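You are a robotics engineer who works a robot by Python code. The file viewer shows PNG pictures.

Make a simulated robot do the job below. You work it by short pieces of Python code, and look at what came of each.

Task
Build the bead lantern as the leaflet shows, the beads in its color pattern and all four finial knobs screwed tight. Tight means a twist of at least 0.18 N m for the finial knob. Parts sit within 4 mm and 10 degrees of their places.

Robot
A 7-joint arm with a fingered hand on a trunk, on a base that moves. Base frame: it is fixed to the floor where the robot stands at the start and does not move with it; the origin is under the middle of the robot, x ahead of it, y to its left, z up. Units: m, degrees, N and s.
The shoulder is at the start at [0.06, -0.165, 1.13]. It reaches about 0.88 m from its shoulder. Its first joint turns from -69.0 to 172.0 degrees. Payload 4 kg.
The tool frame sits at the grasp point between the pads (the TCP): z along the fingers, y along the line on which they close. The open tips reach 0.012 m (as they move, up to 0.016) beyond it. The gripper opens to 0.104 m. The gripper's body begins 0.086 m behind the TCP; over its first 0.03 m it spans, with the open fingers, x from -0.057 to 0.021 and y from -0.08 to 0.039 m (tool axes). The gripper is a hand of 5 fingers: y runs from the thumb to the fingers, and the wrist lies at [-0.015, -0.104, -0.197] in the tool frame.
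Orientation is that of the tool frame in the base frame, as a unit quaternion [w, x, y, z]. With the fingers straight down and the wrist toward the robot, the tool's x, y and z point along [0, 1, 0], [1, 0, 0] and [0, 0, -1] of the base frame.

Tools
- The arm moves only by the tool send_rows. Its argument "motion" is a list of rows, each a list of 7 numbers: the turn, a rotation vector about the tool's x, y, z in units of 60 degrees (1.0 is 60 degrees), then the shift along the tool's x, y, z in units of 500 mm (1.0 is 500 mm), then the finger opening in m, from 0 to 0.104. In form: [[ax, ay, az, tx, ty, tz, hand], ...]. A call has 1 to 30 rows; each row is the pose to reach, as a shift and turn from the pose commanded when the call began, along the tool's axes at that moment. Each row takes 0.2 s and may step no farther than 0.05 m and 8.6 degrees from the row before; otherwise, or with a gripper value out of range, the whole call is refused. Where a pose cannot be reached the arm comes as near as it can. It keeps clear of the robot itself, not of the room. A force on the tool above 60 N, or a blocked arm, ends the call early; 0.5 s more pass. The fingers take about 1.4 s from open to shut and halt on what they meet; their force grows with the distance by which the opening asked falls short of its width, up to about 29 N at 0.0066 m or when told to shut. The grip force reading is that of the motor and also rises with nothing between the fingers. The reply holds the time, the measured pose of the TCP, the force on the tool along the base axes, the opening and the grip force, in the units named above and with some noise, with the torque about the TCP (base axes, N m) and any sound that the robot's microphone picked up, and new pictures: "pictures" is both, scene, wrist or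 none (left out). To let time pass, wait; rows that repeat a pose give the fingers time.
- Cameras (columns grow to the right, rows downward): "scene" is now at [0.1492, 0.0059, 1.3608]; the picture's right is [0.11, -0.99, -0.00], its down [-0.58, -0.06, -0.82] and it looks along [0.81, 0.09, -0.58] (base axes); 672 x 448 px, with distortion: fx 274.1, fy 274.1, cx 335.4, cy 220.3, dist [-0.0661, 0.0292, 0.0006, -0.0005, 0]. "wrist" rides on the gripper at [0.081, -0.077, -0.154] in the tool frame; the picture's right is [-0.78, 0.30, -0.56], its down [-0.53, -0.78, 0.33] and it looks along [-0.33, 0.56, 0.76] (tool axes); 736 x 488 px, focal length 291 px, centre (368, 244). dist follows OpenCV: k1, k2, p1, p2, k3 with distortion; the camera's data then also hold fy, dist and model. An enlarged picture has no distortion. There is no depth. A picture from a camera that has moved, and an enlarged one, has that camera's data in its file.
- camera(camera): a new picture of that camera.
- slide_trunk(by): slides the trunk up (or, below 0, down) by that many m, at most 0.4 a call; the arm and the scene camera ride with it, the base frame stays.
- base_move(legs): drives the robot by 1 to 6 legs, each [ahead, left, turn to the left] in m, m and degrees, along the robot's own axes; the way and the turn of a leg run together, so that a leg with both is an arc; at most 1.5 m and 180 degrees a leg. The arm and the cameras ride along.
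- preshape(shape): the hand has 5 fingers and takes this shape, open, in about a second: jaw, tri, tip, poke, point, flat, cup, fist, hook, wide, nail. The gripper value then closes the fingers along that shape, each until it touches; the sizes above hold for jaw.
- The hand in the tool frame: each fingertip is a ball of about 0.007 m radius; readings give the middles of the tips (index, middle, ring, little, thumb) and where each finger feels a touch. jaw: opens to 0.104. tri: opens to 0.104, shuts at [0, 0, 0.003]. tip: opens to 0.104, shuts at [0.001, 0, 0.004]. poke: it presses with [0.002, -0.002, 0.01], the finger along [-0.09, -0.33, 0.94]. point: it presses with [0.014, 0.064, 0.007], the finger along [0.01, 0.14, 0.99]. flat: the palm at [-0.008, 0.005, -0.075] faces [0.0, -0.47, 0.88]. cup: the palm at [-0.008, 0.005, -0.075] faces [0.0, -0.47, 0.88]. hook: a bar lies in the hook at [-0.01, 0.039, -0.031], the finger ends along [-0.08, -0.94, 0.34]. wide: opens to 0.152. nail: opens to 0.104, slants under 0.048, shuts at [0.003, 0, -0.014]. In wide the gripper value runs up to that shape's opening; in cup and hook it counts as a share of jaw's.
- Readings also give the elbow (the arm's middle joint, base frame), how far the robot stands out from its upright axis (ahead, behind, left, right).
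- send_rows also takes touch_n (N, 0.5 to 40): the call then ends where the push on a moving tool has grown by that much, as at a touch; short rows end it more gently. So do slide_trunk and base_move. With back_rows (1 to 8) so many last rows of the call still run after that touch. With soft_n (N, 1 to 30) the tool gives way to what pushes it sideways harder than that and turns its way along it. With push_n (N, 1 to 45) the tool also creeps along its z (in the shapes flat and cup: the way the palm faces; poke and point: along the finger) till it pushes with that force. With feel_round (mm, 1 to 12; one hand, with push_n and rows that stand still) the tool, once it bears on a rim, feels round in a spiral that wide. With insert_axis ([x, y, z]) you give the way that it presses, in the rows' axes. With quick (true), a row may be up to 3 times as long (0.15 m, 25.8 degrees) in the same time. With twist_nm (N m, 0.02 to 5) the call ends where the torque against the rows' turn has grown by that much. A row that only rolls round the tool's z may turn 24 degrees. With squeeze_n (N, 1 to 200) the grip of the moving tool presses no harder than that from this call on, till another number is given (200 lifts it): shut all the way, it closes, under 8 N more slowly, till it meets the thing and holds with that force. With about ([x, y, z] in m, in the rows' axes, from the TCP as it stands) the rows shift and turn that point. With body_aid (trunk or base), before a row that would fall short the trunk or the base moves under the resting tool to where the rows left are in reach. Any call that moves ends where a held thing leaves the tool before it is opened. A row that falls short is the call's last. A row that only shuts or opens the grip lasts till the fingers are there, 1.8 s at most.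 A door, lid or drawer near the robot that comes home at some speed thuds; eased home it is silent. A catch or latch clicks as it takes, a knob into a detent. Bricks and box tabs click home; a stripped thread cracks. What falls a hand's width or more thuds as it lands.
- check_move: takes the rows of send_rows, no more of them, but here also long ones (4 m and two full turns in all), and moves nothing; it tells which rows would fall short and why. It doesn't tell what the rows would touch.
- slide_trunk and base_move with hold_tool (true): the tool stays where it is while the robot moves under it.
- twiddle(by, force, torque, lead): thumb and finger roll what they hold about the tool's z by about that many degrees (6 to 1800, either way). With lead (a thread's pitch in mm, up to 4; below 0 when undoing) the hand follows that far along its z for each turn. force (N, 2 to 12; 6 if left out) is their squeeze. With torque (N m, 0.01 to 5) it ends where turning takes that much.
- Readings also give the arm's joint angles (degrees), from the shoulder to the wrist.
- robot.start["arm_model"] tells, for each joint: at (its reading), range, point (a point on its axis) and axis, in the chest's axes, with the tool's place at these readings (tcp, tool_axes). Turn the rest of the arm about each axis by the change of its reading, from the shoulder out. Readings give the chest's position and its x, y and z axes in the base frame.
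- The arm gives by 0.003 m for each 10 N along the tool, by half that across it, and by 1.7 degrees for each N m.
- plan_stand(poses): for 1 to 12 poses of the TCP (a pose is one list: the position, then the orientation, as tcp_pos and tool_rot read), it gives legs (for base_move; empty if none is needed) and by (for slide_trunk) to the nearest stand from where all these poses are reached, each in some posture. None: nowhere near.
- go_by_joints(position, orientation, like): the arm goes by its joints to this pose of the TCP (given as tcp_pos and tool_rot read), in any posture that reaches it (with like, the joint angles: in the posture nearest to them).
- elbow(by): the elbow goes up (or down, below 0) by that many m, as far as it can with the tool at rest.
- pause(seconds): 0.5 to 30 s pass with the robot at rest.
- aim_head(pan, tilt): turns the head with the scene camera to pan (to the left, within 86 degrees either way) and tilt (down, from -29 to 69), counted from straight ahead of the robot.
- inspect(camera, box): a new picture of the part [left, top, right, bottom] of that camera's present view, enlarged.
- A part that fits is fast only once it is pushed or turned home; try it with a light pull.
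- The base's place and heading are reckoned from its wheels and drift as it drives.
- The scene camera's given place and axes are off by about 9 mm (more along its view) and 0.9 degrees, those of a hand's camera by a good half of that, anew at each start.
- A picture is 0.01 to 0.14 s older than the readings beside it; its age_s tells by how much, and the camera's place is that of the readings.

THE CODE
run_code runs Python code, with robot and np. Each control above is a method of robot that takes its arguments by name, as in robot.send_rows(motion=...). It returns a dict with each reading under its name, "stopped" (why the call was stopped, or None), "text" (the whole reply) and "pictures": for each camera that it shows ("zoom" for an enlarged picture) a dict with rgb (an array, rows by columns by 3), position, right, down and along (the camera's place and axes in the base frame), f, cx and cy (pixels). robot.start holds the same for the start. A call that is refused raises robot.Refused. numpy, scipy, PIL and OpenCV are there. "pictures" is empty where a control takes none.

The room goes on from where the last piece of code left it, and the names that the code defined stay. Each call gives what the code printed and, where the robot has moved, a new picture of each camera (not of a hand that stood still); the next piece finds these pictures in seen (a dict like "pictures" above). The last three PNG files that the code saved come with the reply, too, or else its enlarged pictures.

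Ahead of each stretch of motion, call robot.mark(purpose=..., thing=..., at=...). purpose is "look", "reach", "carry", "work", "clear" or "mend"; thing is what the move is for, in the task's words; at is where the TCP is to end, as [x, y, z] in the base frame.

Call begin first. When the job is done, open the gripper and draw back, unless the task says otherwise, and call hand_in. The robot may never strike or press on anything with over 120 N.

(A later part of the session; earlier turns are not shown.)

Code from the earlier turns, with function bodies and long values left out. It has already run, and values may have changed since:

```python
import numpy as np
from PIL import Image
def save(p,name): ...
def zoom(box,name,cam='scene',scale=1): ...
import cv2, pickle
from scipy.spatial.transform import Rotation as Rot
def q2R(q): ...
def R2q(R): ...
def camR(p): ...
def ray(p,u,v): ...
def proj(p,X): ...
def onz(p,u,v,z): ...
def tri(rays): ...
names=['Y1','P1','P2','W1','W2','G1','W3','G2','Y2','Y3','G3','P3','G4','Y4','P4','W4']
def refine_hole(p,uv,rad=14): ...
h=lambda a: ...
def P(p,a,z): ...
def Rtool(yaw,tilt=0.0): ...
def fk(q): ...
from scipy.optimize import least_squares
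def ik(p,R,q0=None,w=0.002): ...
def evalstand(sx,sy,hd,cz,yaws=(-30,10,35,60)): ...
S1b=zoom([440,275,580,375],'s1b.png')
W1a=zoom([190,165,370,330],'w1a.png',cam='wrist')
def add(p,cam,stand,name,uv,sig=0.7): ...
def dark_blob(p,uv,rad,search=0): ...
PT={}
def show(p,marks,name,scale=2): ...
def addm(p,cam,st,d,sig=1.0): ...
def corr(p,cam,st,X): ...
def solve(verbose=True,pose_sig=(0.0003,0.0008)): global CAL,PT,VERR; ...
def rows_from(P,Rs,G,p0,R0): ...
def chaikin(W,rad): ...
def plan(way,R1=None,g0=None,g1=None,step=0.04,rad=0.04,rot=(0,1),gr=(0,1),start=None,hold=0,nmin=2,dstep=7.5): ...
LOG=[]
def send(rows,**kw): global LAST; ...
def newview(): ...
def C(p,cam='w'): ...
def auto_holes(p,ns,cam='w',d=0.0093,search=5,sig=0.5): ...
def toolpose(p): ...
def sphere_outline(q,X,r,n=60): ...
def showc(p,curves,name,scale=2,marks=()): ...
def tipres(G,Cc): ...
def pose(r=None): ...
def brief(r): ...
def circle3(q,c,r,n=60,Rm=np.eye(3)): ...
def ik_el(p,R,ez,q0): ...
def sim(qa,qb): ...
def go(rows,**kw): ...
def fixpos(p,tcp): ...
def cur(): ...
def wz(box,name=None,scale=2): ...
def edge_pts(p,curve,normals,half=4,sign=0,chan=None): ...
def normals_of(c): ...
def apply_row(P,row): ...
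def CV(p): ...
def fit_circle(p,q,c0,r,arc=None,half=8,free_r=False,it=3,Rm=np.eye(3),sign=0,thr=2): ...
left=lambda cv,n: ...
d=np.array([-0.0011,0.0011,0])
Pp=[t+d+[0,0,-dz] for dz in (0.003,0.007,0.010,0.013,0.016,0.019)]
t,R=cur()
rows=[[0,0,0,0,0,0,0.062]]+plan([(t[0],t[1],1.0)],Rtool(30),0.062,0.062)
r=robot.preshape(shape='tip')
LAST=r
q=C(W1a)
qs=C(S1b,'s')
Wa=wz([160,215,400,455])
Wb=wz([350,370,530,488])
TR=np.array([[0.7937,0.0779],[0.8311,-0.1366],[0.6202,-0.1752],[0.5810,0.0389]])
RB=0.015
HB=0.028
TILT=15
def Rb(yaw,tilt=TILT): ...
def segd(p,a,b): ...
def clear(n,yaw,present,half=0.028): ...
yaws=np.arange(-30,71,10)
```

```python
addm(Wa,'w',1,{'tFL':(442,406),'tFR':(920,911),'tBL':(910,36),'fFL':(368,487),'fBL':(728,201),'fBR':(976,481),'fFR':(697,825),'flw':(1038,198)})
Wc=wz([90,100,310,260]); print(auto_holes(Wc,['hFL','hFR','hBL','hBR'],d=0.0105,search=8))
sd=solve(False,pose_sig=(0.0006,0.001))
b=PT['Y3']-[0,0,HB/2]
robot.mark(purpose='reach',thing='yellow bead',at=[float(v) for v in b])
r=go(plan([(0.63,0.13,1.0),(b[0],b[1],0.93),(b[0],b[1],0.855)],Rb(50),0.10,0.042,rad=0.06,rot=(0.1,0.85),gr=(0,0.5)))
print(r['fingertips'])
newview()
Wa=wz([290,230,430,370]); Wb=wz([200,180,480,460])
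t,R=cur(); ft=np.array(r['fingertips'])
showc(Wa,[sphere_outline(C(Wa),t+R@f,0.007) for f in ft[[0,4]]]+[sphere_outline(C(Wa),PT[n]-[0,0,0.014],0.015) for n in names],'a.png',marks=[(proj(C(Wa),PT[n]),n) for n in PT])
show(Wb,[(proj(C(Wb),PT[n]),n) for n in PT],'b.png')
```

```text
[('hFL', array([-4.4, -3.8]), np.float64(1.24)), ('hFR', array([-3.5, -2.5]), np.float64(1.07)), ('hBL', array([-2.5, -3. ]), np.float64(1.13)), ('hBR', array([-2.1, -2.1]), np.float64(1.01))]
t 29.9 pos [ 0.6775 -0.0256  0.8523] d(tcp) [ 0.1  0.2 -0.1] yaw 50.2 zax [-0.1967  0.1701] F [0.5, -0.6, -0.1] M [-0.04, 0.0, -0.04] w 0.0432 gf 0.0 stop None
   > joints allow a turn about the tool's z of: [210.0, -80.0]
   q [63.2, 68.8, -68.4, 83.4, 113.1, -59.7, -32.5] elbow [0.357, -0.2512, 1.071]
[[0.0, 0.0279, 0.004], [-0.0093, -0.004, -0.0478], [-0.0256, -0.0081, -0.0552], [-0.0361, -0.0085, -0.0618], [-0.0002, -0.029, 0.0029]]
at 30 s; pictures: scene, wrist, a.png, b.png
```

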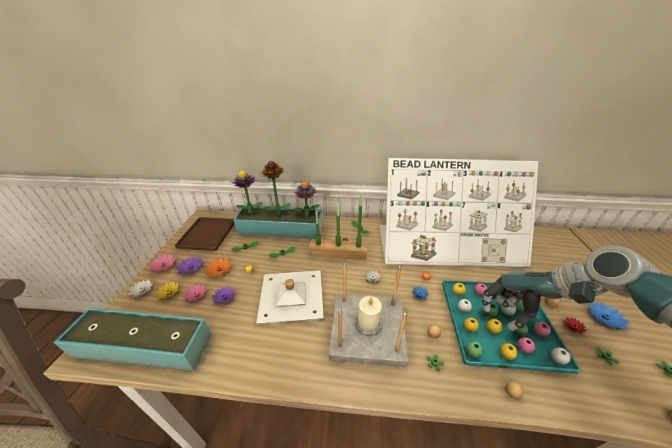

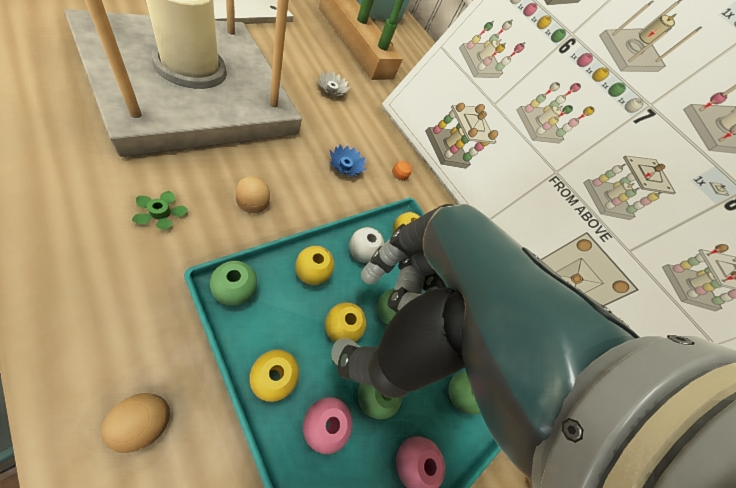

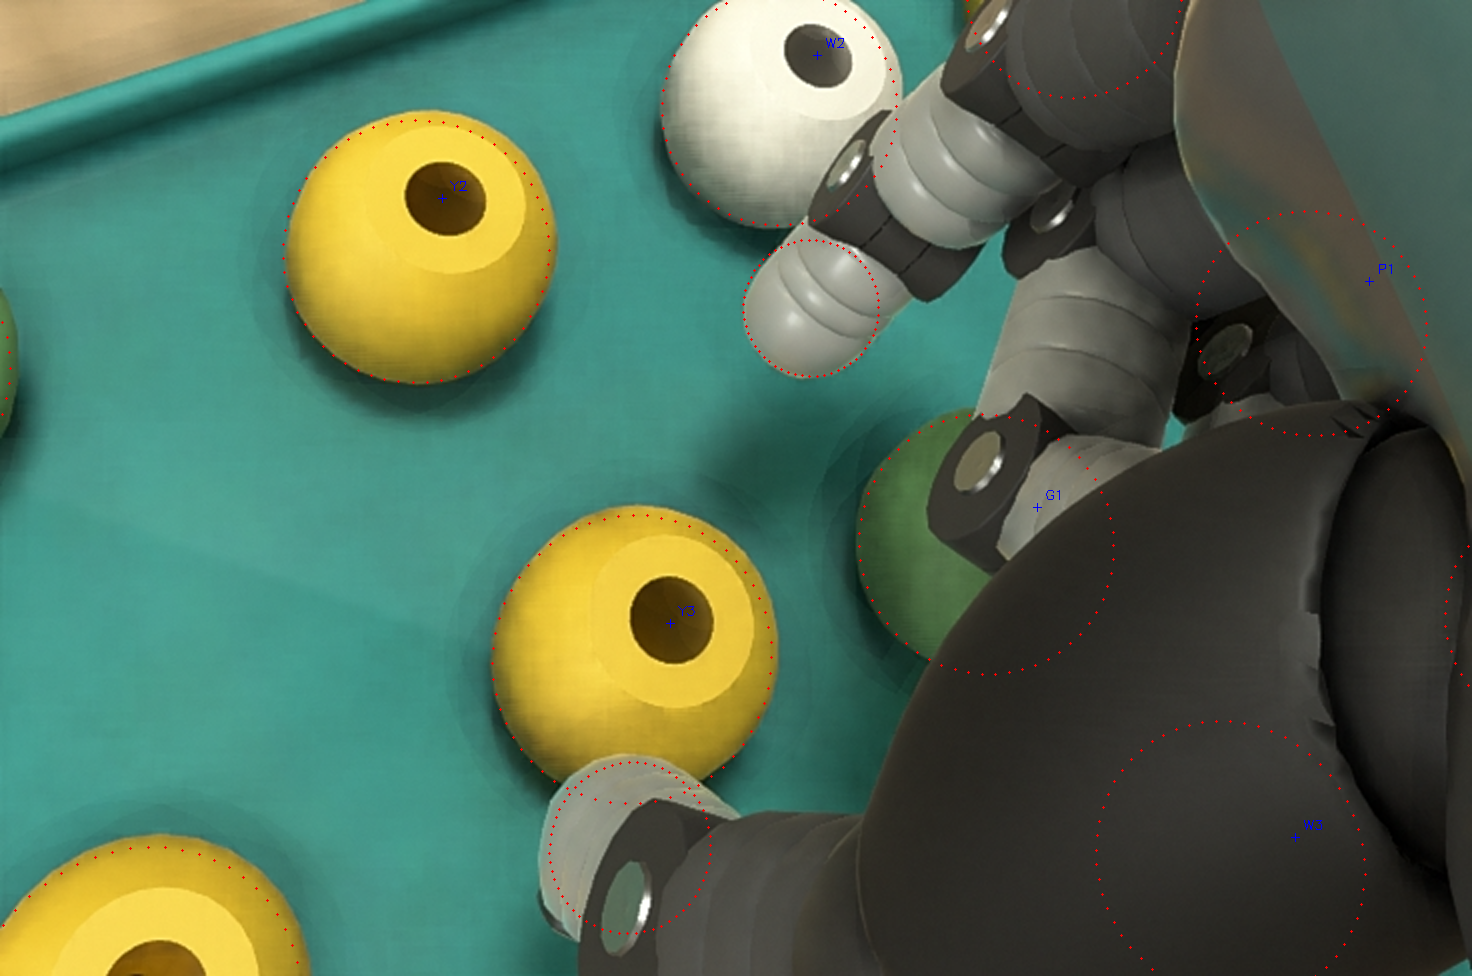

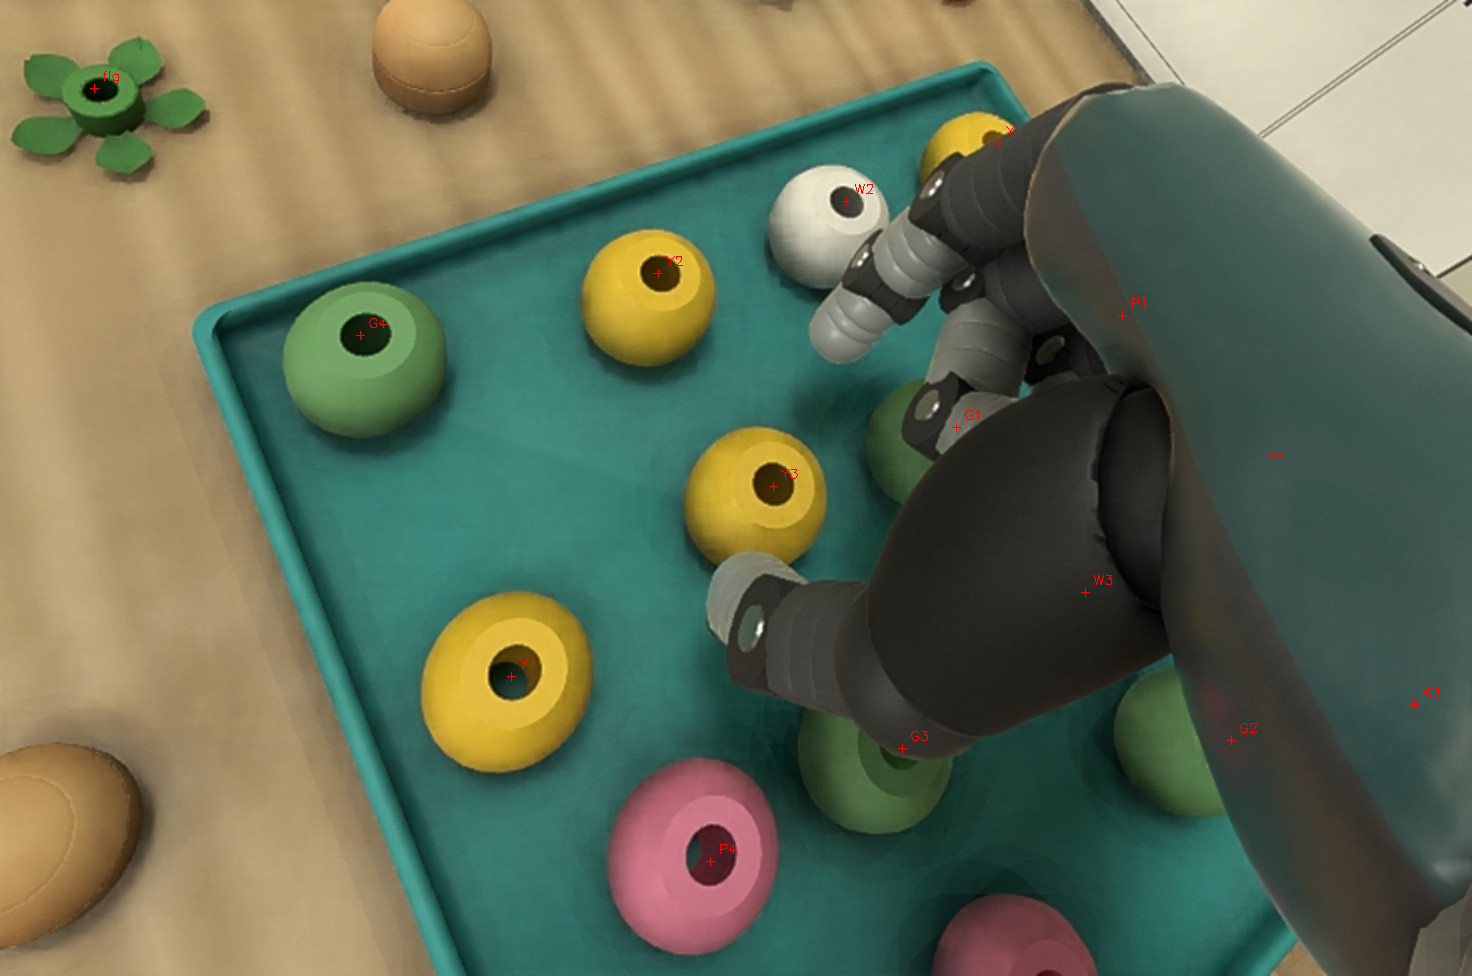

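```python
print(auto_holes(Wa,['Y3','Y2','W2'],d=0.0094)); print(auto_holes(Wb,['G4','P4'],d=0.0094))
add(Wb,'w',1,'Y4',(515/2,672/2),0.8); add(Wb,'w',1,'flg',(100/2,90/2),0.7)
Wc=wz([110,60,380,240]); 
show(Wc,[(proj(C(Wc),PT[n]),n) for n in PT],'b.png')
sd=solve(pose_sig=(0.0006,0.001))
for n in ['tFL','tFR','tBL','tBR','fFL','hFL','G4','Y3','W1']: print(n,PT[n].round(4),(sd[n]*1e3).round(1))
from scipy.spatial import ConvexHull
BG={'R':0.0153,'H':0.028,'F':0.009,'h':0.0047}
def axisR(ax):
    z=np.array([ax[0],ax[1],1.]);z/=np.linalg.norm(z);x=np.cross([0,1,0],z);x/=np.linalg.norm(x);return np.array([x,np.cross(z,x),z]).T
def projN(q,X):
    c=(X-q['position'])@camR(q); return q['f']*c[:,:2]/c[:,2:]+[q['cx'],q['cy']]
TH=np.linspace(0,2*np.pi,72,endpoint=False); DIRS=np.c_[np.cos(TH),np.sin(TH)]
def bead_pts(c,ax,g):
    zs=np.linspace(-1,1,15)*g['H']/2; cc=g['H']/2/np.sqrt(1-(g['F']/g['R'])**2); rs=g['R']*np.sqrt(1-(zs/cc)**2)
    X=np.concatenate([np.c_[r_*DIRS,np.full(len(TH),z)] for z,r_ in zip(zs,rs)])
    return c+X@axisR(ax).T
def support(q,X):
    uv=projN(q,X); d=uv@DIRS.T; i=d.argmax(0); return uv[i],d.max(0)
def ring_pts(c,ax,z,r_): return c+np.c_[r_*DIRS,np.full(len(TH),z)]@axisR(ax).T
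def fit_bead(p,q,c0,g=BG,zsig=0.0005,axsig=0.1,free_g=False,mask=None,half=10,name=None):
    c=np.array(c0,float); ax=np.zeros(2); g=dict(g)
    def models(c,ax,g): return [bead_pts(c,ax,g),ring_pts(c,ax,g['H']/2,g['h'])]
    for it in range(4):
        hf=half if it==0 else max(3,half/(1+it)); data=[]
        for k,X in enumerate(models(c,ax,g)):
            uv,h_=support(q,X); e=edge_pts(p,uv,DIRS,hf,sign=(1 if k==1 else 0))
            ok=np.isfinite(e[:,0])&(e[:,1]>(3 if k==0 else 6))
            if mask is not None: ok&=mask(uv+np.nan_to_num(e[:,:1])*DIRS,k)
            data.append((ok,h_+np.nan_to_num(e[:,0]),uv+np.nan_to_num(e[:,:1])*DIRS))
        def f(x):
            gg=dict(g)
            if free_g: gg['R']+=x[5];gg['h']+=x[6];gg['H']+=x[7]
            out=[(support(q,X)[1]-d[1])[d[0]]/0.5 for X,d in zip(models(c+x[:3],ax+x[3:5]*100,gg),data)]
            return np.r_[np.concatenate(out),3*(c[2]+x[2]+ (gg['H']-BG['H'])/2-c0[2])/zsig,3*(ax+x[3:5]*100)/axsig,x[5:]*(10 if free_g else 1e5)]
        s=least_squares(f,np.zeros(8),loss='cauchy',f_scale=1.5,x_scale=1e-4,diff_step=None)
        c=c+s.x[:3]; ax=ax+s.x[3:5]*100
        if free_g: g['R']+=s.x[5];g['h']+=s.x[6];g['H']+=s.x[7]
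    n0=data[0][0].sum(); res=s.fun*0.5
    info=dict(c=c,ax=ax,g=g,n=(int((np.abs(res[:n0])<1).sum()),int((np.abs(res[n0:n0+data[1][0].sum()])<1).sum())))
    if name: showc(p,[support(q,X)[0] for X in models(c,ax,g)],name)
    return info
for n in ('Y2','Y3'):
    f_=fit_bead(Wa,CV(Wa),PT[n]-[0,0,0.014],zsig=0.0001,axsig=0.0005,free_g=True,name='a.png'); print(n,f_)
CMD=(np.array([0.518,0.385,1.06]),Rtool(30))
for row,rd,cp in LOG[2:]:
    prev=CMD; CMD=apply_row(CMD,row); t,R=toolpose(cp)
    if rd['stopped']: CMD=(np.r_[CMD[0][:2],rd['tcp_pos'][2]],CMD[1])
    print('cmd',CMD[0].round(4),'tcp-cmd',((rd['tcp_pos']-CMD[0])*1e3).round(1),'cam-cmd',((t-CMD[0])*1e3).round(1),'rot',np.degrees(Rot.from_matrix(R@CMD[1].T).as_rotvec()).round(2))
```

```text
[('Y3', array([ 0.3, -1.7]), np.float64(0.97)), ('Y2', array([1.6, 0. ]), np.float64(0.96))]
[('G4', array([ 2.3, -0.2]), np.float64(1.04)), ('P4', array([ 0.2, -3.1]), np.float64(1.12))]
rms px 0.31
s mm [ 3.3 -2.1 -0.7] deg [ 0.3  -0.05  0.37] sd [1.1 1.3 1.4] [0.08 0.09 0.07]
w mm [ 3.  -6.3 -5.2] deg [ 0.44  0.15 -0.2 ] sd [0.7 0.8 1.4] [0.06 0.06 0.07]
odo [-2.   0.3] -0.14
  view ('s', 0, 0) [ 0.16 -0.12  0.06] [ 0.009 -0.001 -0.002]
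  view ('s', 1, 0) [-0.12  0.1  -0.06] [-0.006  0.     0.006]
  view ('w', 0, 0) [-0.07 -0.01 -0.26] [ 0.007 -0.019  0.015]
  view ('w', 1, 0) [ 0.09 -0.02 -0.09] [-0.026 -0.032  0.037]
  view ('w', 1, 1) [ 0.35 -0.56  0.1 ] [ 0.002  0.04  -0.007]
  view ('w', 1, 2) [-0.51 -0.12 -0.4 ] [-0.016 -0.006 -0.065]
  view ('w', 1, 3) [0.08 0.46 0.29] [-0.024  0.001 -0.018]
  view ('w', 1, 4) [-0.13  0.28 -0.31] [-0.015 -0.011  0.008]
  view ('w', 1, 6) [-0.77 -0.63  0.66] [0.052 0.001 0.094]
  view ('w', 1, 8) [0.45 0.66 0.87] [ 0.03   0.024 -0.052]
  view ('w', 1, 9) [ 0.1  -0.16 -0.94] [ 0.003 -0.006 -0.005]
tFL [0.5386 0.2954 0.9499] [0.9 0.7 1.3]
tFR [0.5594 0.1815 0.9498] [0.9 0.7 1.3]
tBL [0.6525 0.3163 0.95  ] [0.9 0.8 1.3]
tBR [0.6733 0.2024 0.9498] [0.9 0.8 1.3]
fFL [0.5385 0.2955 0.8235] [0.9 0.7 1.4]
hFL [0.5736 0.4881 0.8068] [1.  0.8 1.4]
G4 [0.6064 0.0236 0.8303] [0.9 0.8 1.3]
Y3 [ 0.6758 -0.0266  0.8303] [0.9 0.8 1.3]
W1 [ 0.8088 -0.1181  0.8303] [1.1 0.9 1.3]
Y2 {'c': array([0.66651112, 0.02452673, 0.81687087]), 'ax': array([-7.13041043e-07, -2.13564740e-05]), 'g': {'R': np.float64(0.01542090710346664), 'H': np.float64(0.02689551611604495), 'F': 0.009, 'h': np.float64(0.004505779039760335)}, 'n': (54, 72)}
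Y3 {'c': array([ 0.67582323, -0.02653434,  0.8167522 ]), 'ax': array([-8.14150102e-06, -8.07496238e-06]), 'g': {'R': np.float64(0.015439157175663432), 'H': np.float64(0.027158971632732194), 'F': 0.009, 'h': np.float64(0.004519346887718739)}, 'n': (55, 72)}
cmd [0.5163 0.3843 0.9035] tcp-cmd [0.4 1.4 0.2] cam-cmd [-1.7  0.2  1.2] rot [ 0.15 -0.05  0.19]
cmd [0.5176 0.3829 0.8446] tcp-cmd [-1.4  0.7 -1.4] cam-cmd [-2.3 -0.4 -0. ] rot [0.12 0.04 0.3 ]
cmd [0.6093 0.2475 0.8804] tcp-cmd [ 0.3 -1.4 -0.4] cam-cmd [-1.2 -2.1  1.5] rot [-0.25  0.02  0.01]
cmd [0.6082 0.2487 0.8672] tcp-cmd [-0.5 -0.1  0. ] cam-cmd [-1.7 -0.7  1.4] rot [-0.18  0.   -0.11]
cmd [0.6082 0.2482 0.9996] tcp-cmd [-1.2 -0.8  3.3] cam-cmd [-2.5 -2.5  2.1] rot [ 0.06  0.25 -0.1 ]
cmd [ 0.6784 -0.026   0.8531] tcp-cmd [-0.8  0.6 -0.9] cam-cmd [-1.4 -0.2 -0.4] rot [0.32 0.12 0.05]
at 30 s; pictures: b.png, a.png
```

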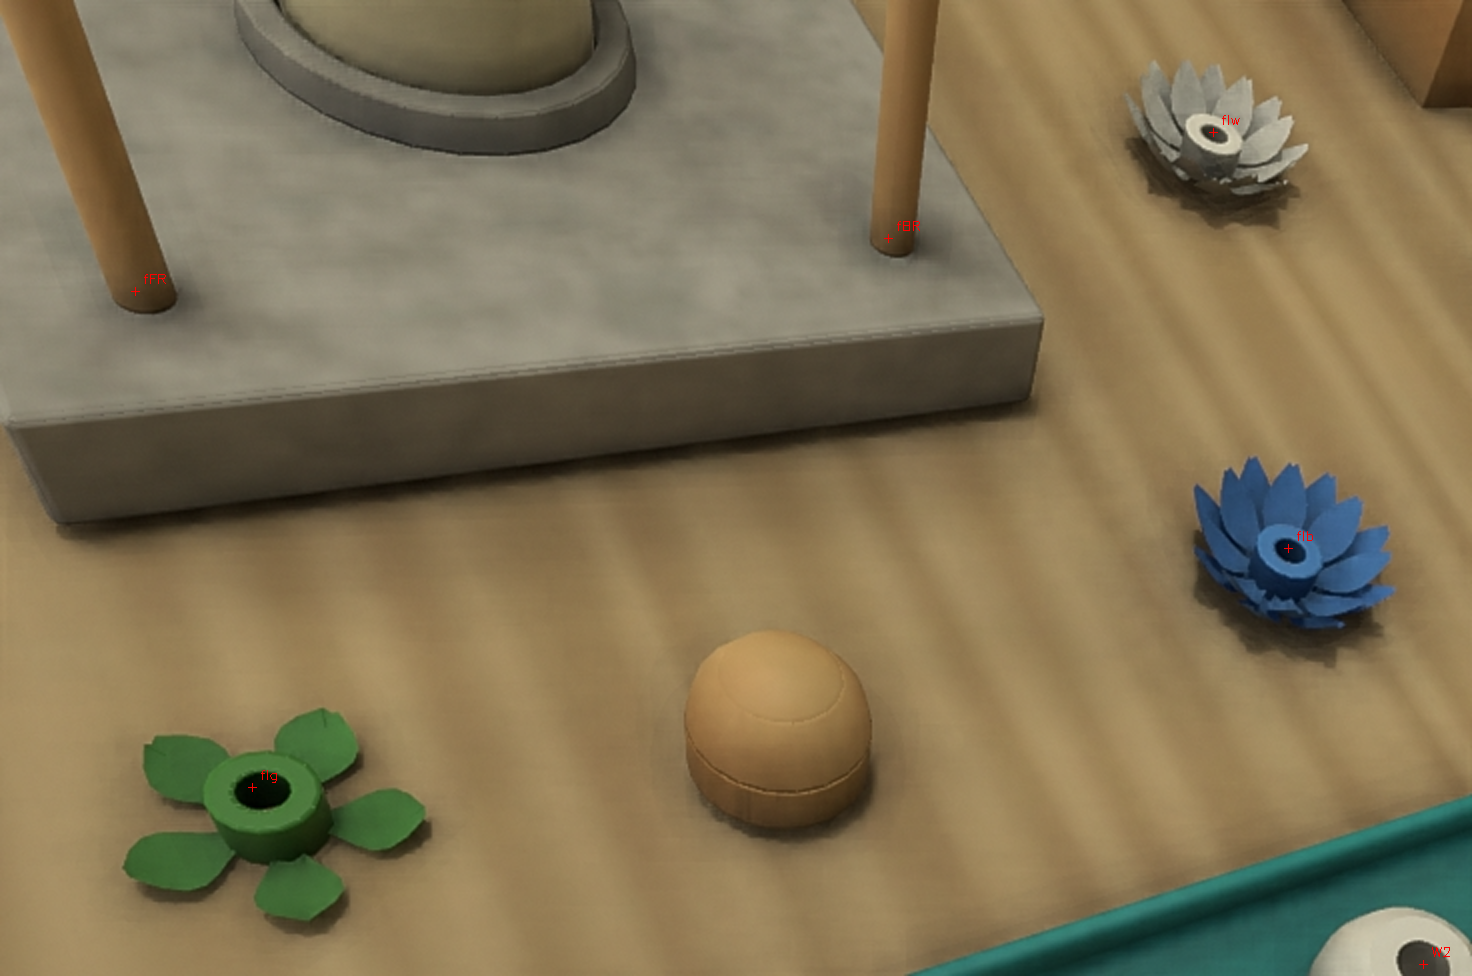

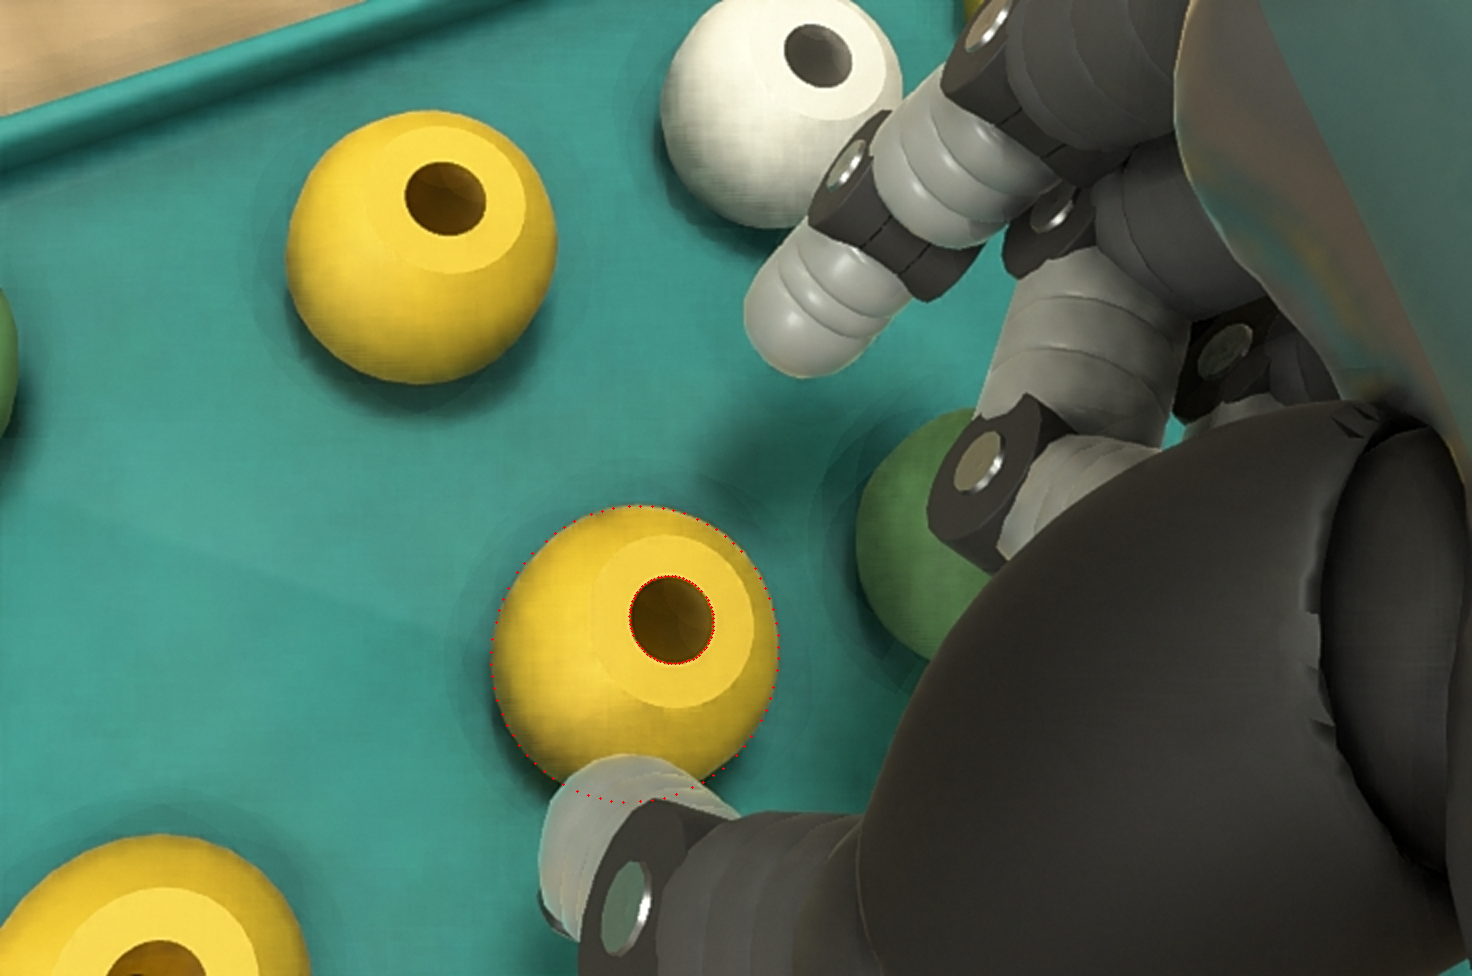

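```python
addm(Wc,'w',1,{'fFR':(144,296),'fBR':(892,243),'flw':(1213,133),'flb':(1290,550),'flg':(262,790)})
sd=solve(False,pose_sig=(0.0006,0.001))
BG.update(R=0.01543,H=0.027,h=0.00451); HB=0.027
PIN=np.array([0.0002,-0.0003,0.0035])
def send(rows,**kw):
    global LAST,CMD
    kw.setdefault('pictures','none')
    c0=CMD
    LAST=robot.send_rows(motion=rows,**kw); r=LAST
    if r['stopped'] or 'out of reach' in r['text'] or 'push_n' in kw or 'soft_n' in kw:
        Q=[c0]+[apply_row(c0,w) for w in rows]; t,R=cur(); best=None
        for a,b in zip(Q[:-1],Q[1:]):
            dv=b[0]-a[0]; u=np.clip(np.dot(t-a[0],dv)/max(np.dot(dv,dv),1e-12),0,1); pp=a[0]+u*dv
            sc=np.linalg.norm(pp-t)+0.05*Rot.from_matrix(b[1].T@R).magnitude()
            if best is None or sc<best[0]: best=(sc,pp,b[1])
        CMD=(best[1],best[2])
    else: CMD=apply_row(c0,rows[-1])
    brief(r); t,R=cur(); print('   meas-cmd',((t-CMD[0])*1e3).round(1),np.degrees(Rot.from_matrix(R@CMD[1].T).as_rotvec()).round(2))
    LOG.append((rows[-1],{k:v for k,v in r.items() if k!='pictures'},CMD))
    return r
def brief(r):
    p,R=cur(); yaw=np.degrees(np.arctan2(R[1,1],R[0,1]))
    print('t',r['clock'],'pos',p.round(4),'yaw %.1f'%yaw,'F',r['ft_force'],'M',r['moment'],'w',r['grip_width'],'gf',r['gripper_force'],'stop',r['stopped'])
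    known=('clock','tcp_pos','tool_rot','ft_force','moment','grip_width','gripper_force','shape','fingertips','joint angles','elbow','trunk travel','robot x','stands out','chest','head pan','joints allow','stopped in')
    for l in r['text'].split('\n'):
        if not l.startswith(known): print('   >',l)
def cplan(way,R1=None,g0=0,g1=None,**k): return plan(way,R1,g0,g1,start=CMD,**k)
f_=fit_bead(Wa,C(Wa),PT['Y3']-[0,0,HB/2],zsig=0.0005,axsig=0.0005); print(f_['c'],f_['n'])
t,R=cur(); want=f_['c']+[0,0,0.0008]-R@PIN; tg=CMD[0]+(want-t); print(want,tg)
rows=cplan([np.r_[tg[:2],CMD[0][2]-0.012],tg],None,0.042,step=0.02,rad=0.01)
rows.append(rows[-1][:6]+[0.0])
r=go(rows,squeeze_n=8); print(r['fingertips'])
newview(); Wa=wz([310,240,430,350]); t,R=cur()
f_=fit_bead(Wa,C(Wa),t+R@PIN-[0,0,0.0008],zsig=0.001,name='a.png'); print(f_, R.T@(f_['c']-t))
```

```text
[ 0.67598637 -0.02639142  0.81638162] (54, 72)
[ 0.67701546 -0.02688     0.82051063] [ 0.67796469 -0.02729675  0.82124008]
t 32.0 pos [ 0.6776 -0.0281  0.8232] yaw 50.2 F [0.5, -0.4, 1.3] M [0.0, 0.0, 0.01] w 0.0273 gf 7.8 stop None
   > touch: [[0.0007, 0.0142, 0.0043], -, -, -, [0.0001, -0.0151, 0.0022]]
   meas-cmd [-0.3 -0.8  2. ] [ 0.24 -0.03  0.06]
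   q [59.9, 67.7, -68.6, 81.5, 113.5, -57.1, -35.5] elbow [0.3556, -0.2496, 1.0603]
[[-0.0007, 0.0199, 0.0036], [-0.0089, -0.0045, -0.0506], [-0.0257, -0.0073, -0.0583], [-0.0363, -0.0081, -0.0641], [-0.0006, -0.0215, 0.0037]]
{'c': array([ 0.67619705, -0.0272481 ,  0.81780365]), 'ax': array([-0.00469624,  0.00303688]), 'g': {'R': 0.01543, 'H': 0.027, 'F': 0.009, 'h': 0.00451}, 'n': (42, 72)} [ 0.00023341 -0.00027378  0.00568603]
at 32 s; pictures: scene, wrist, a.png
```

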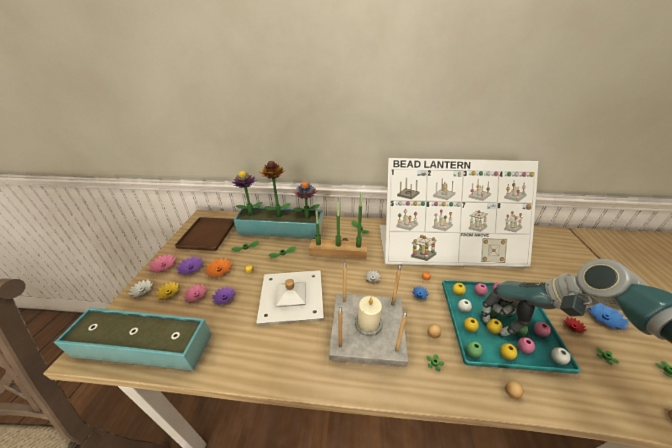

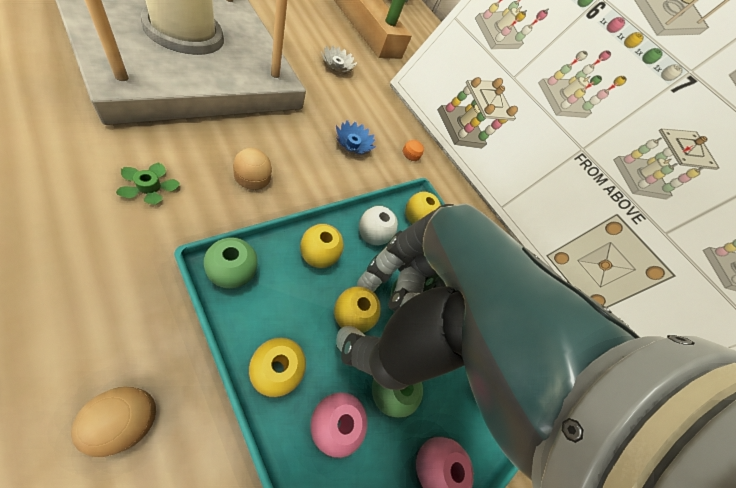

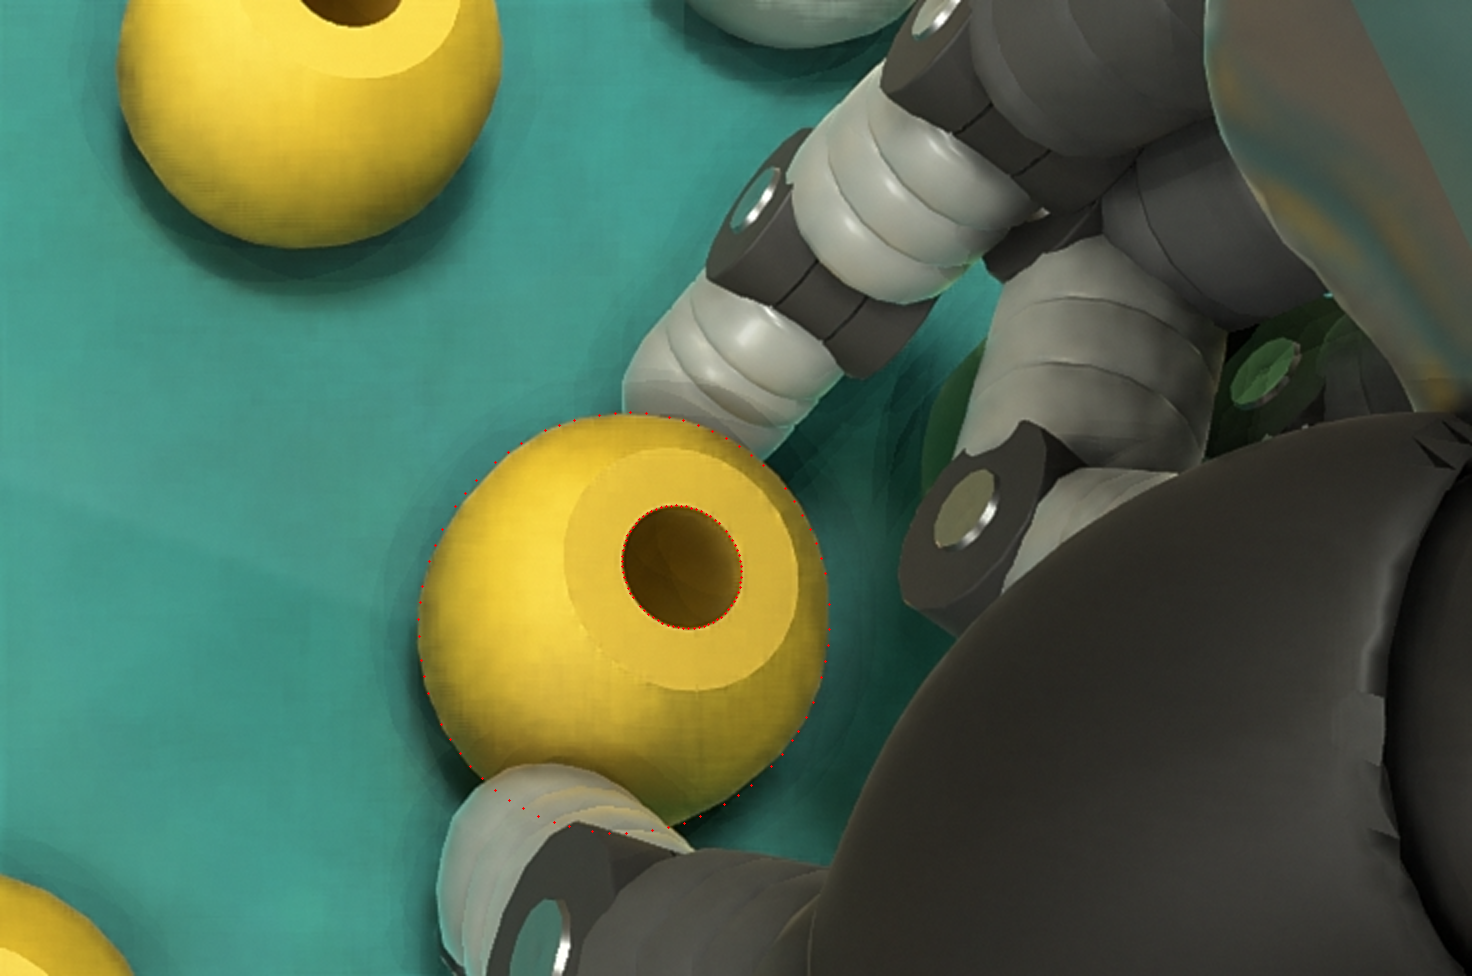

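```python
YP=35
def held(name=None,zs=0.0015):
    newview(); p=wz([310,240,430,350]); t,R=cur()
    f_=fit_bead(p,C(p),t+R@HOLD,zsig=zs,name=name,half=14); f_['tool']=R.T@(f_['c']-t); f_['p']=p
    return f_
HOLD=R.T@(f_['c']-t)
def carry(post,colour):
    T=PT['t'+post]; Rp=Rb(YP); tg=T+[0,0,HB/2+0.005]-Rp@HOLD; p0=CMD[0]
    robot.mark(purpose='carry',thing=colour+' bead',at=[float(v) for v in tg])
    zc=1.0; d=tg-p0; d[2]=0; L=np.linalg.norm(d); u=d/L
    way=[np.r_[p0[:2],0.885],np.r_[(p0+u*max(L-0.22,0.04))[:2],zc],np.r_[tg[:2],zc],tg]
    return go(cplan(way,Rp,0,rad=[0.03,0.06,0.022],rot=(0.12,0.8),step=0.042,hold=1))
r=carry('BL','yellow')
f_=held('a.png'); print(f_['c'],f_['ax'],f_['n'],f_['tool'],HOLD)
Wb=wz([130,170,450,488]); show(Wb,[(proj(C(Wb),PT[n]),n) for n in PT],'b.png')
```

```text
t 35.1 pos [0.6538 0.3134 0.9739] yaw 34.9 F [0.4, -1.1, 0.3] M [0.02, 0.01, 0.01] w 0.0257 gf 8.0 stop None
   > touch: [[0.0008, 0.0149, 0.0047], -, -, -, [-0.0008, -0.0148, 0.003]]
   meas-cmd [ 0.1 -1.7  0. ] [ 0.06  0.06 -0.09]
   q [83.7, 34.8, -76.3, 99.3, 72.7, -63.6, 45.2] elbow [0.4944, -0.0905, 1.1057]
[0.65301652 0.31408795 0.96787847] [-0.01217653  0.0037016 ] (44, 72) [-0.0005761  -0.00022922  0.00603227] [ 0.00023341 -0.00027378  0.00568603]
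at 35 s; pictures: scene, wrist, a.png, b.png
```

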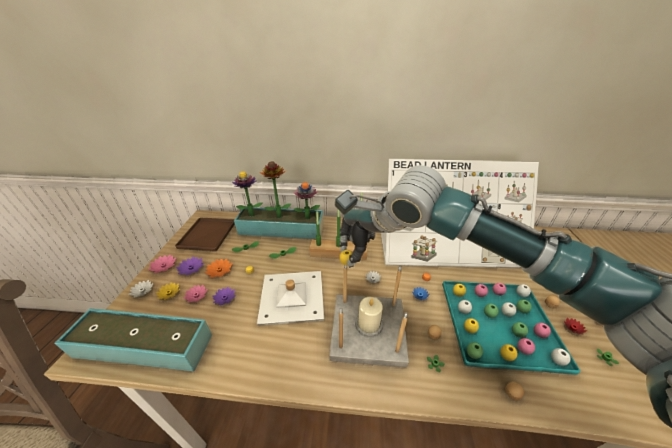

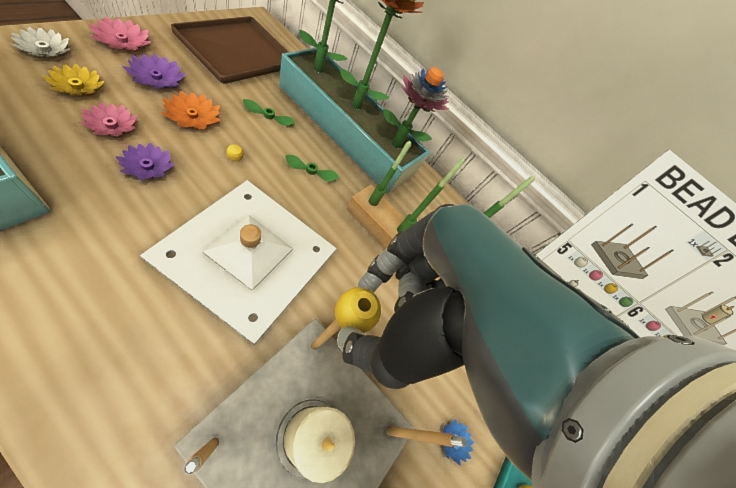

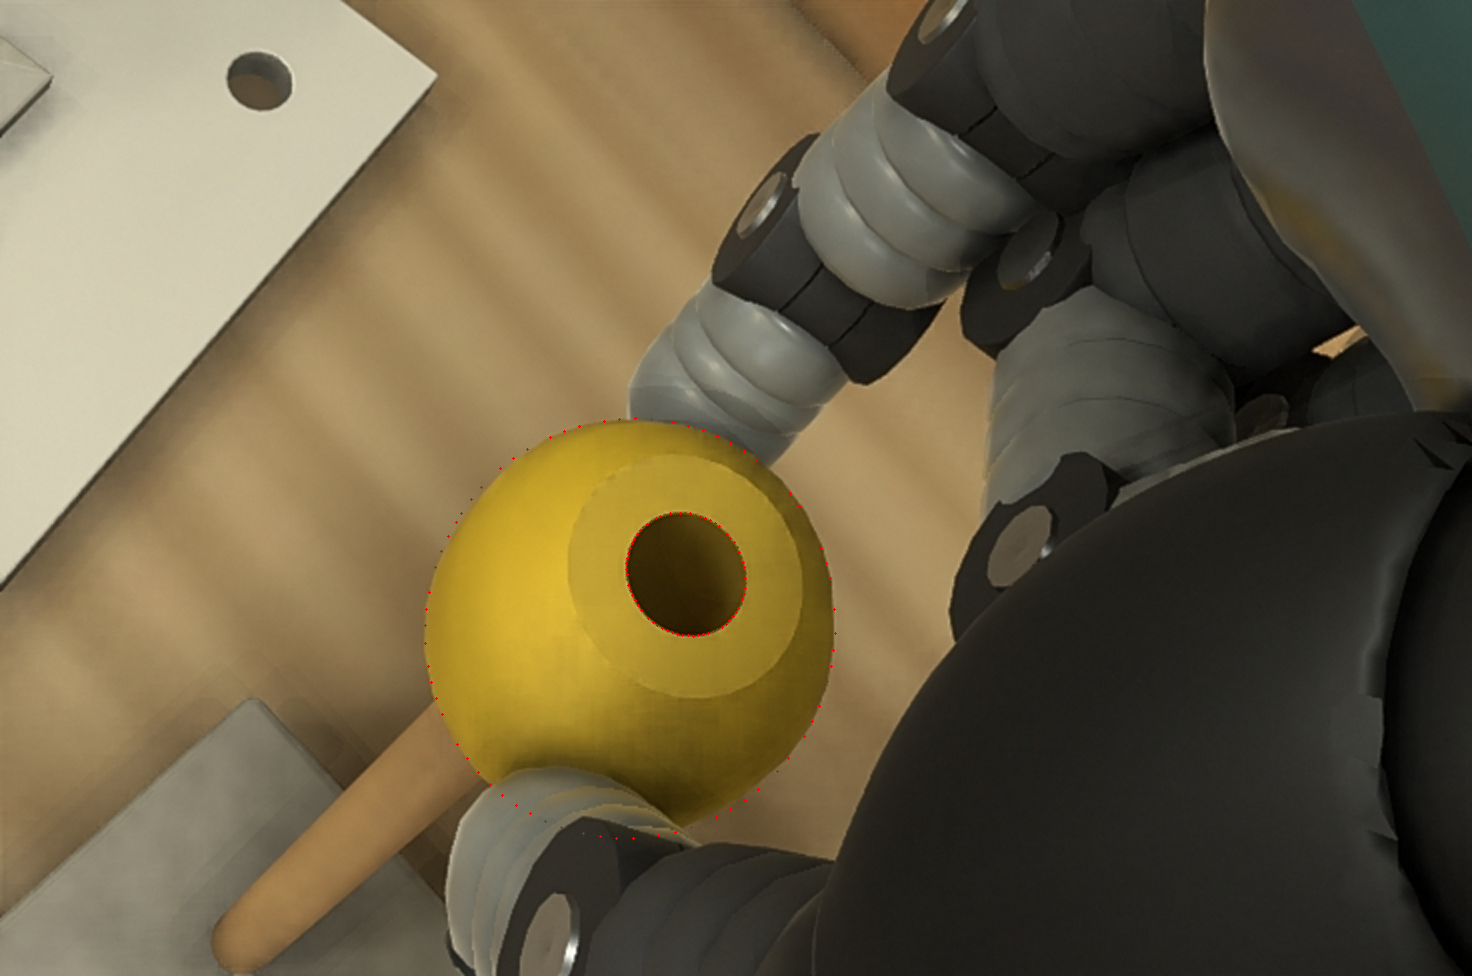

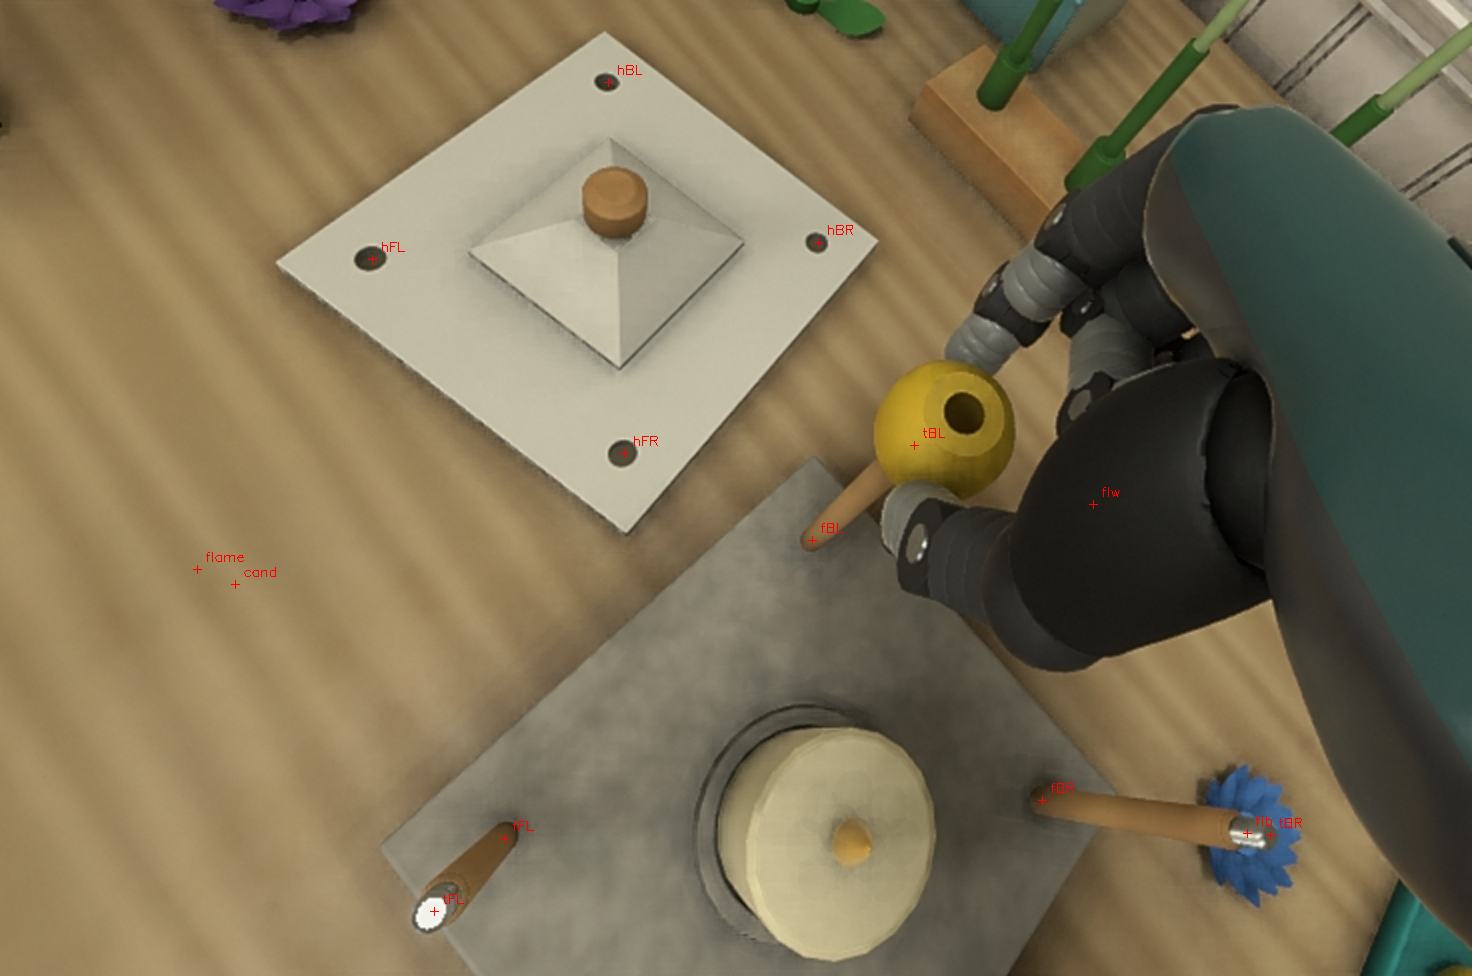

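```python
from matplotlib.path import Path as MPath
```

```text
Traceback (most recent call last):
  File "code39", line 1, in <module>
    from matplotlib.path import Path as MPath
ModuleNotFoundError: No module named 'matplotlib'
at 35 s; pictures: none, as the robot has not moved
```

```python
POSTS=['BL','BR','FR','FL']; STACK={k:0 for k in POSTS}
HAND=np.array([(331,300),(345,284),(356,272),(385,236),(440,198),(736,290),(736,488),(528,488),(488,442),(460,368),(400,394),(368,386),(333,366)],np.float32)
def inhand(uv,poly=HAND): return np.array([cv2.pointPolygonTest(poly,(float(a),float(b)),False)>=0 for a,b in uv])
ZB=PT['fFL'][2]
def occluded(q,X):
    """by the candle or the bead stacks"""
    o=q['position']; out=np.zeros(len(X),bool)
    c0=np.mean([PT['t'+k] for k in POSTS],0)
    sph=[(np.r_[c0[:2],z],0.026) for z in np.arange(ZB+0.01,ZB+0.07,0.01)]
    for k in POSTS: sph+=[(np.r_[PT['t'+k][:2],ZB+HB*(i+0.5)],0.0165) for i in range(STACK[k])]
    D=X-o; L=np.linalg.norm(D,axis=1); D=D/L[:,None]
    for c,r_ in sph:
        s=D@(c-o); d=np.linalg.norm((c-o)-s[:,None]*D,axis=1); out|=(d<r_)&(s<L)
    return out
def post_sil(q,T,zs,rs):
    v=T[:2]-q['position'][:2]; D=np.linalg.norm(v); v/=D; n=np.array([-v[1],v[0]]); out=[]
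    for sg in (1,-1):
        k=np.clip(rs/D,0,0.99)
        out.append(np.c_[T[:2]+sg*(rs*np.sqrt(1-k*k))[:,None]*n-(rs*k)[:,None]*v,zs])
    return out
def fit_posts(target,name=None,poly=HAND,RW=0.004):
    full=wz([0,0,736,488]); qf=C(full); data=[]; tiles=[]
    for k in POSTS:
        T=PT['t'+k]; z0=ZB+HB*STACK[k]+0.003
        zs=np.r_[np.arange(z0,T[2]-0.0145,0.002),T[2]-np.arange(0.003,0.0105,0.001)]; rs=np.where(zs<T[2]-0.012,RW,0.00292)
        sil=post_sil(qf,T,zs,rs); vis=[]
        for X in sil:
            uv=projN(qf,X); vis.append((uv[:,0]>4)&(uv[:,0]<732)&(uv[:,1]>4)&(uv[:,1]<484)&~inhand(uv,poly)&~occluded(qf,X)&((X-qf['position'])@qf['along']>0.02))
        if sum(v.sum() for v in vis)<6: continue
        uv=np.concatenate([projN(qf,X)[v] for X,v in zip(sil,vis)]); lo=uv.min(0)-12; hi=uv.max(0)+12
        cen=(lo+hi)/2; hw=np.maximum((hi-lo)/2,[62,41]); cen=np.clip(cen,hw,np.array([736,488])-hw)
        p=wz(np.r_[np.maximum(cen-hw,0),np.minimum(cen+hw,[736,488])]); data.append((k,p,C(p),zs,rs,vis))
    c0=np.mean([PT['t'+k] for k in POSTS],0); T0=PT['t'+target]
    def Tk(k,x):
        d=PT['t'+k]-T0; return PT['t'+k]+np.array([x[0]-x[2]*d[1]*10,x[1]+x[2]*d[0]*10,0])
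    x=np.zeros(4)
    for it,mm in enumerate((2.2,1.0,0.6)):
        E=[]
        for k,p,q,zs,rs,vis in data:
            sil=post_sil(q,Tk(k,x),zs,rs+x[3]); A=[projN(q,X) for X in sil]
            for j in (0,1):
                tdir=projN(q,sil[j]+[0,0,0.001])-A[j]; n=np.c_[tdir[:,1],-tdir[:,0]]; n/=np.linalg.norm(n,axis=1)[:,None]
                n*=np.sign(np.sum(n*(A[j]-A[1-j]),1))[:,None]
                ppm=np.median(q['f']/((sil[j]-q['position'])@q['along']))*1e-3
                e=edge_pts(p,A[j],n,max(2.5,mm*ppm)); ok=vis[j]&np.isfinite(e[:,0])&(e[:,1]>3)
                E.append((k,q,zs[ok],rs[ok],j,(A[j]+np.nan_to_num(e[:,:1])*n)[ok],n[ok],ppm,p))
        def f(y):
            out=[np.sum((projN(q,post_sil(q,Tk(k,y),zs,rs+y[3])[j])-pts)*n,1)/ppm/0.12 for k,q,zs,rs,j,pts,n,ppm,p in E if len(zs)]
            return np.r_[np.concatenate(out),y[:2]/0.002,y[2]*10/0.002,y[3]/0.0001]
        s=least_squares(f,x,loss='cauchy',f_scale=1.0,x_scale=1e-4); x=s.x
    sdv=np.sqrt(np.diag(np.linalg.inv(s.jac.T@s.jac)))
    cnt={}; i=0
    for e in E:
        m=len(e[2]); cnt[e[0]]=cnt.get(e[0],0)+int((np.abs(s.fun[i:i+m])<2).sum()); i+=m
    if name:
        im=cv2.resize(np.ascontiguousarray(full['rgb']),None,fx=2,fy=2,interpolation=cv2.INTER_CUBIC)
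        for k,q,zs,rs,j,pts,n,ppm,p in E:
            if len(zs):
                for uv in projN(qf,post_sil(qf,Tk(k,x),zs,rs+x[3])[j]): cv2.circle(im,(int(uv[0]*2),int(uv[1]*2)),1,(255,0,0),-1)
        Image.fromarray(im).save(name)
    return dict(T=Tk(target,x),shift=(x[:2]*1e3).round(2),yaw=np.degrees(x[2]*10).round(2),dr=round(x[3]*1e3,2),sd=(sdv[:2]*1e3).round(2),cnt=cnt)
fp=fit_posts('BL','a.png'); print(fp)
bot=f_['c'][:2]-f_['ax']*HB/2; print('offset mm',(fp['T'][:2]-bot)*1e3)
```

```text
{'T': array([0.65212244, 0.31665005, 0.94990288]), 'shift': array([-0.39,  0.34]), 'yaw': np.float64(0.03), 'dr': np.float64(-0.03), 'sd': array([0.03, 0.01]), 'cnt': {'BL': 75, 'BR': 117, 'FL': 122}}
offset mm [-1.05846727  2.61207225]
at 35 s; pictures: a.png
```

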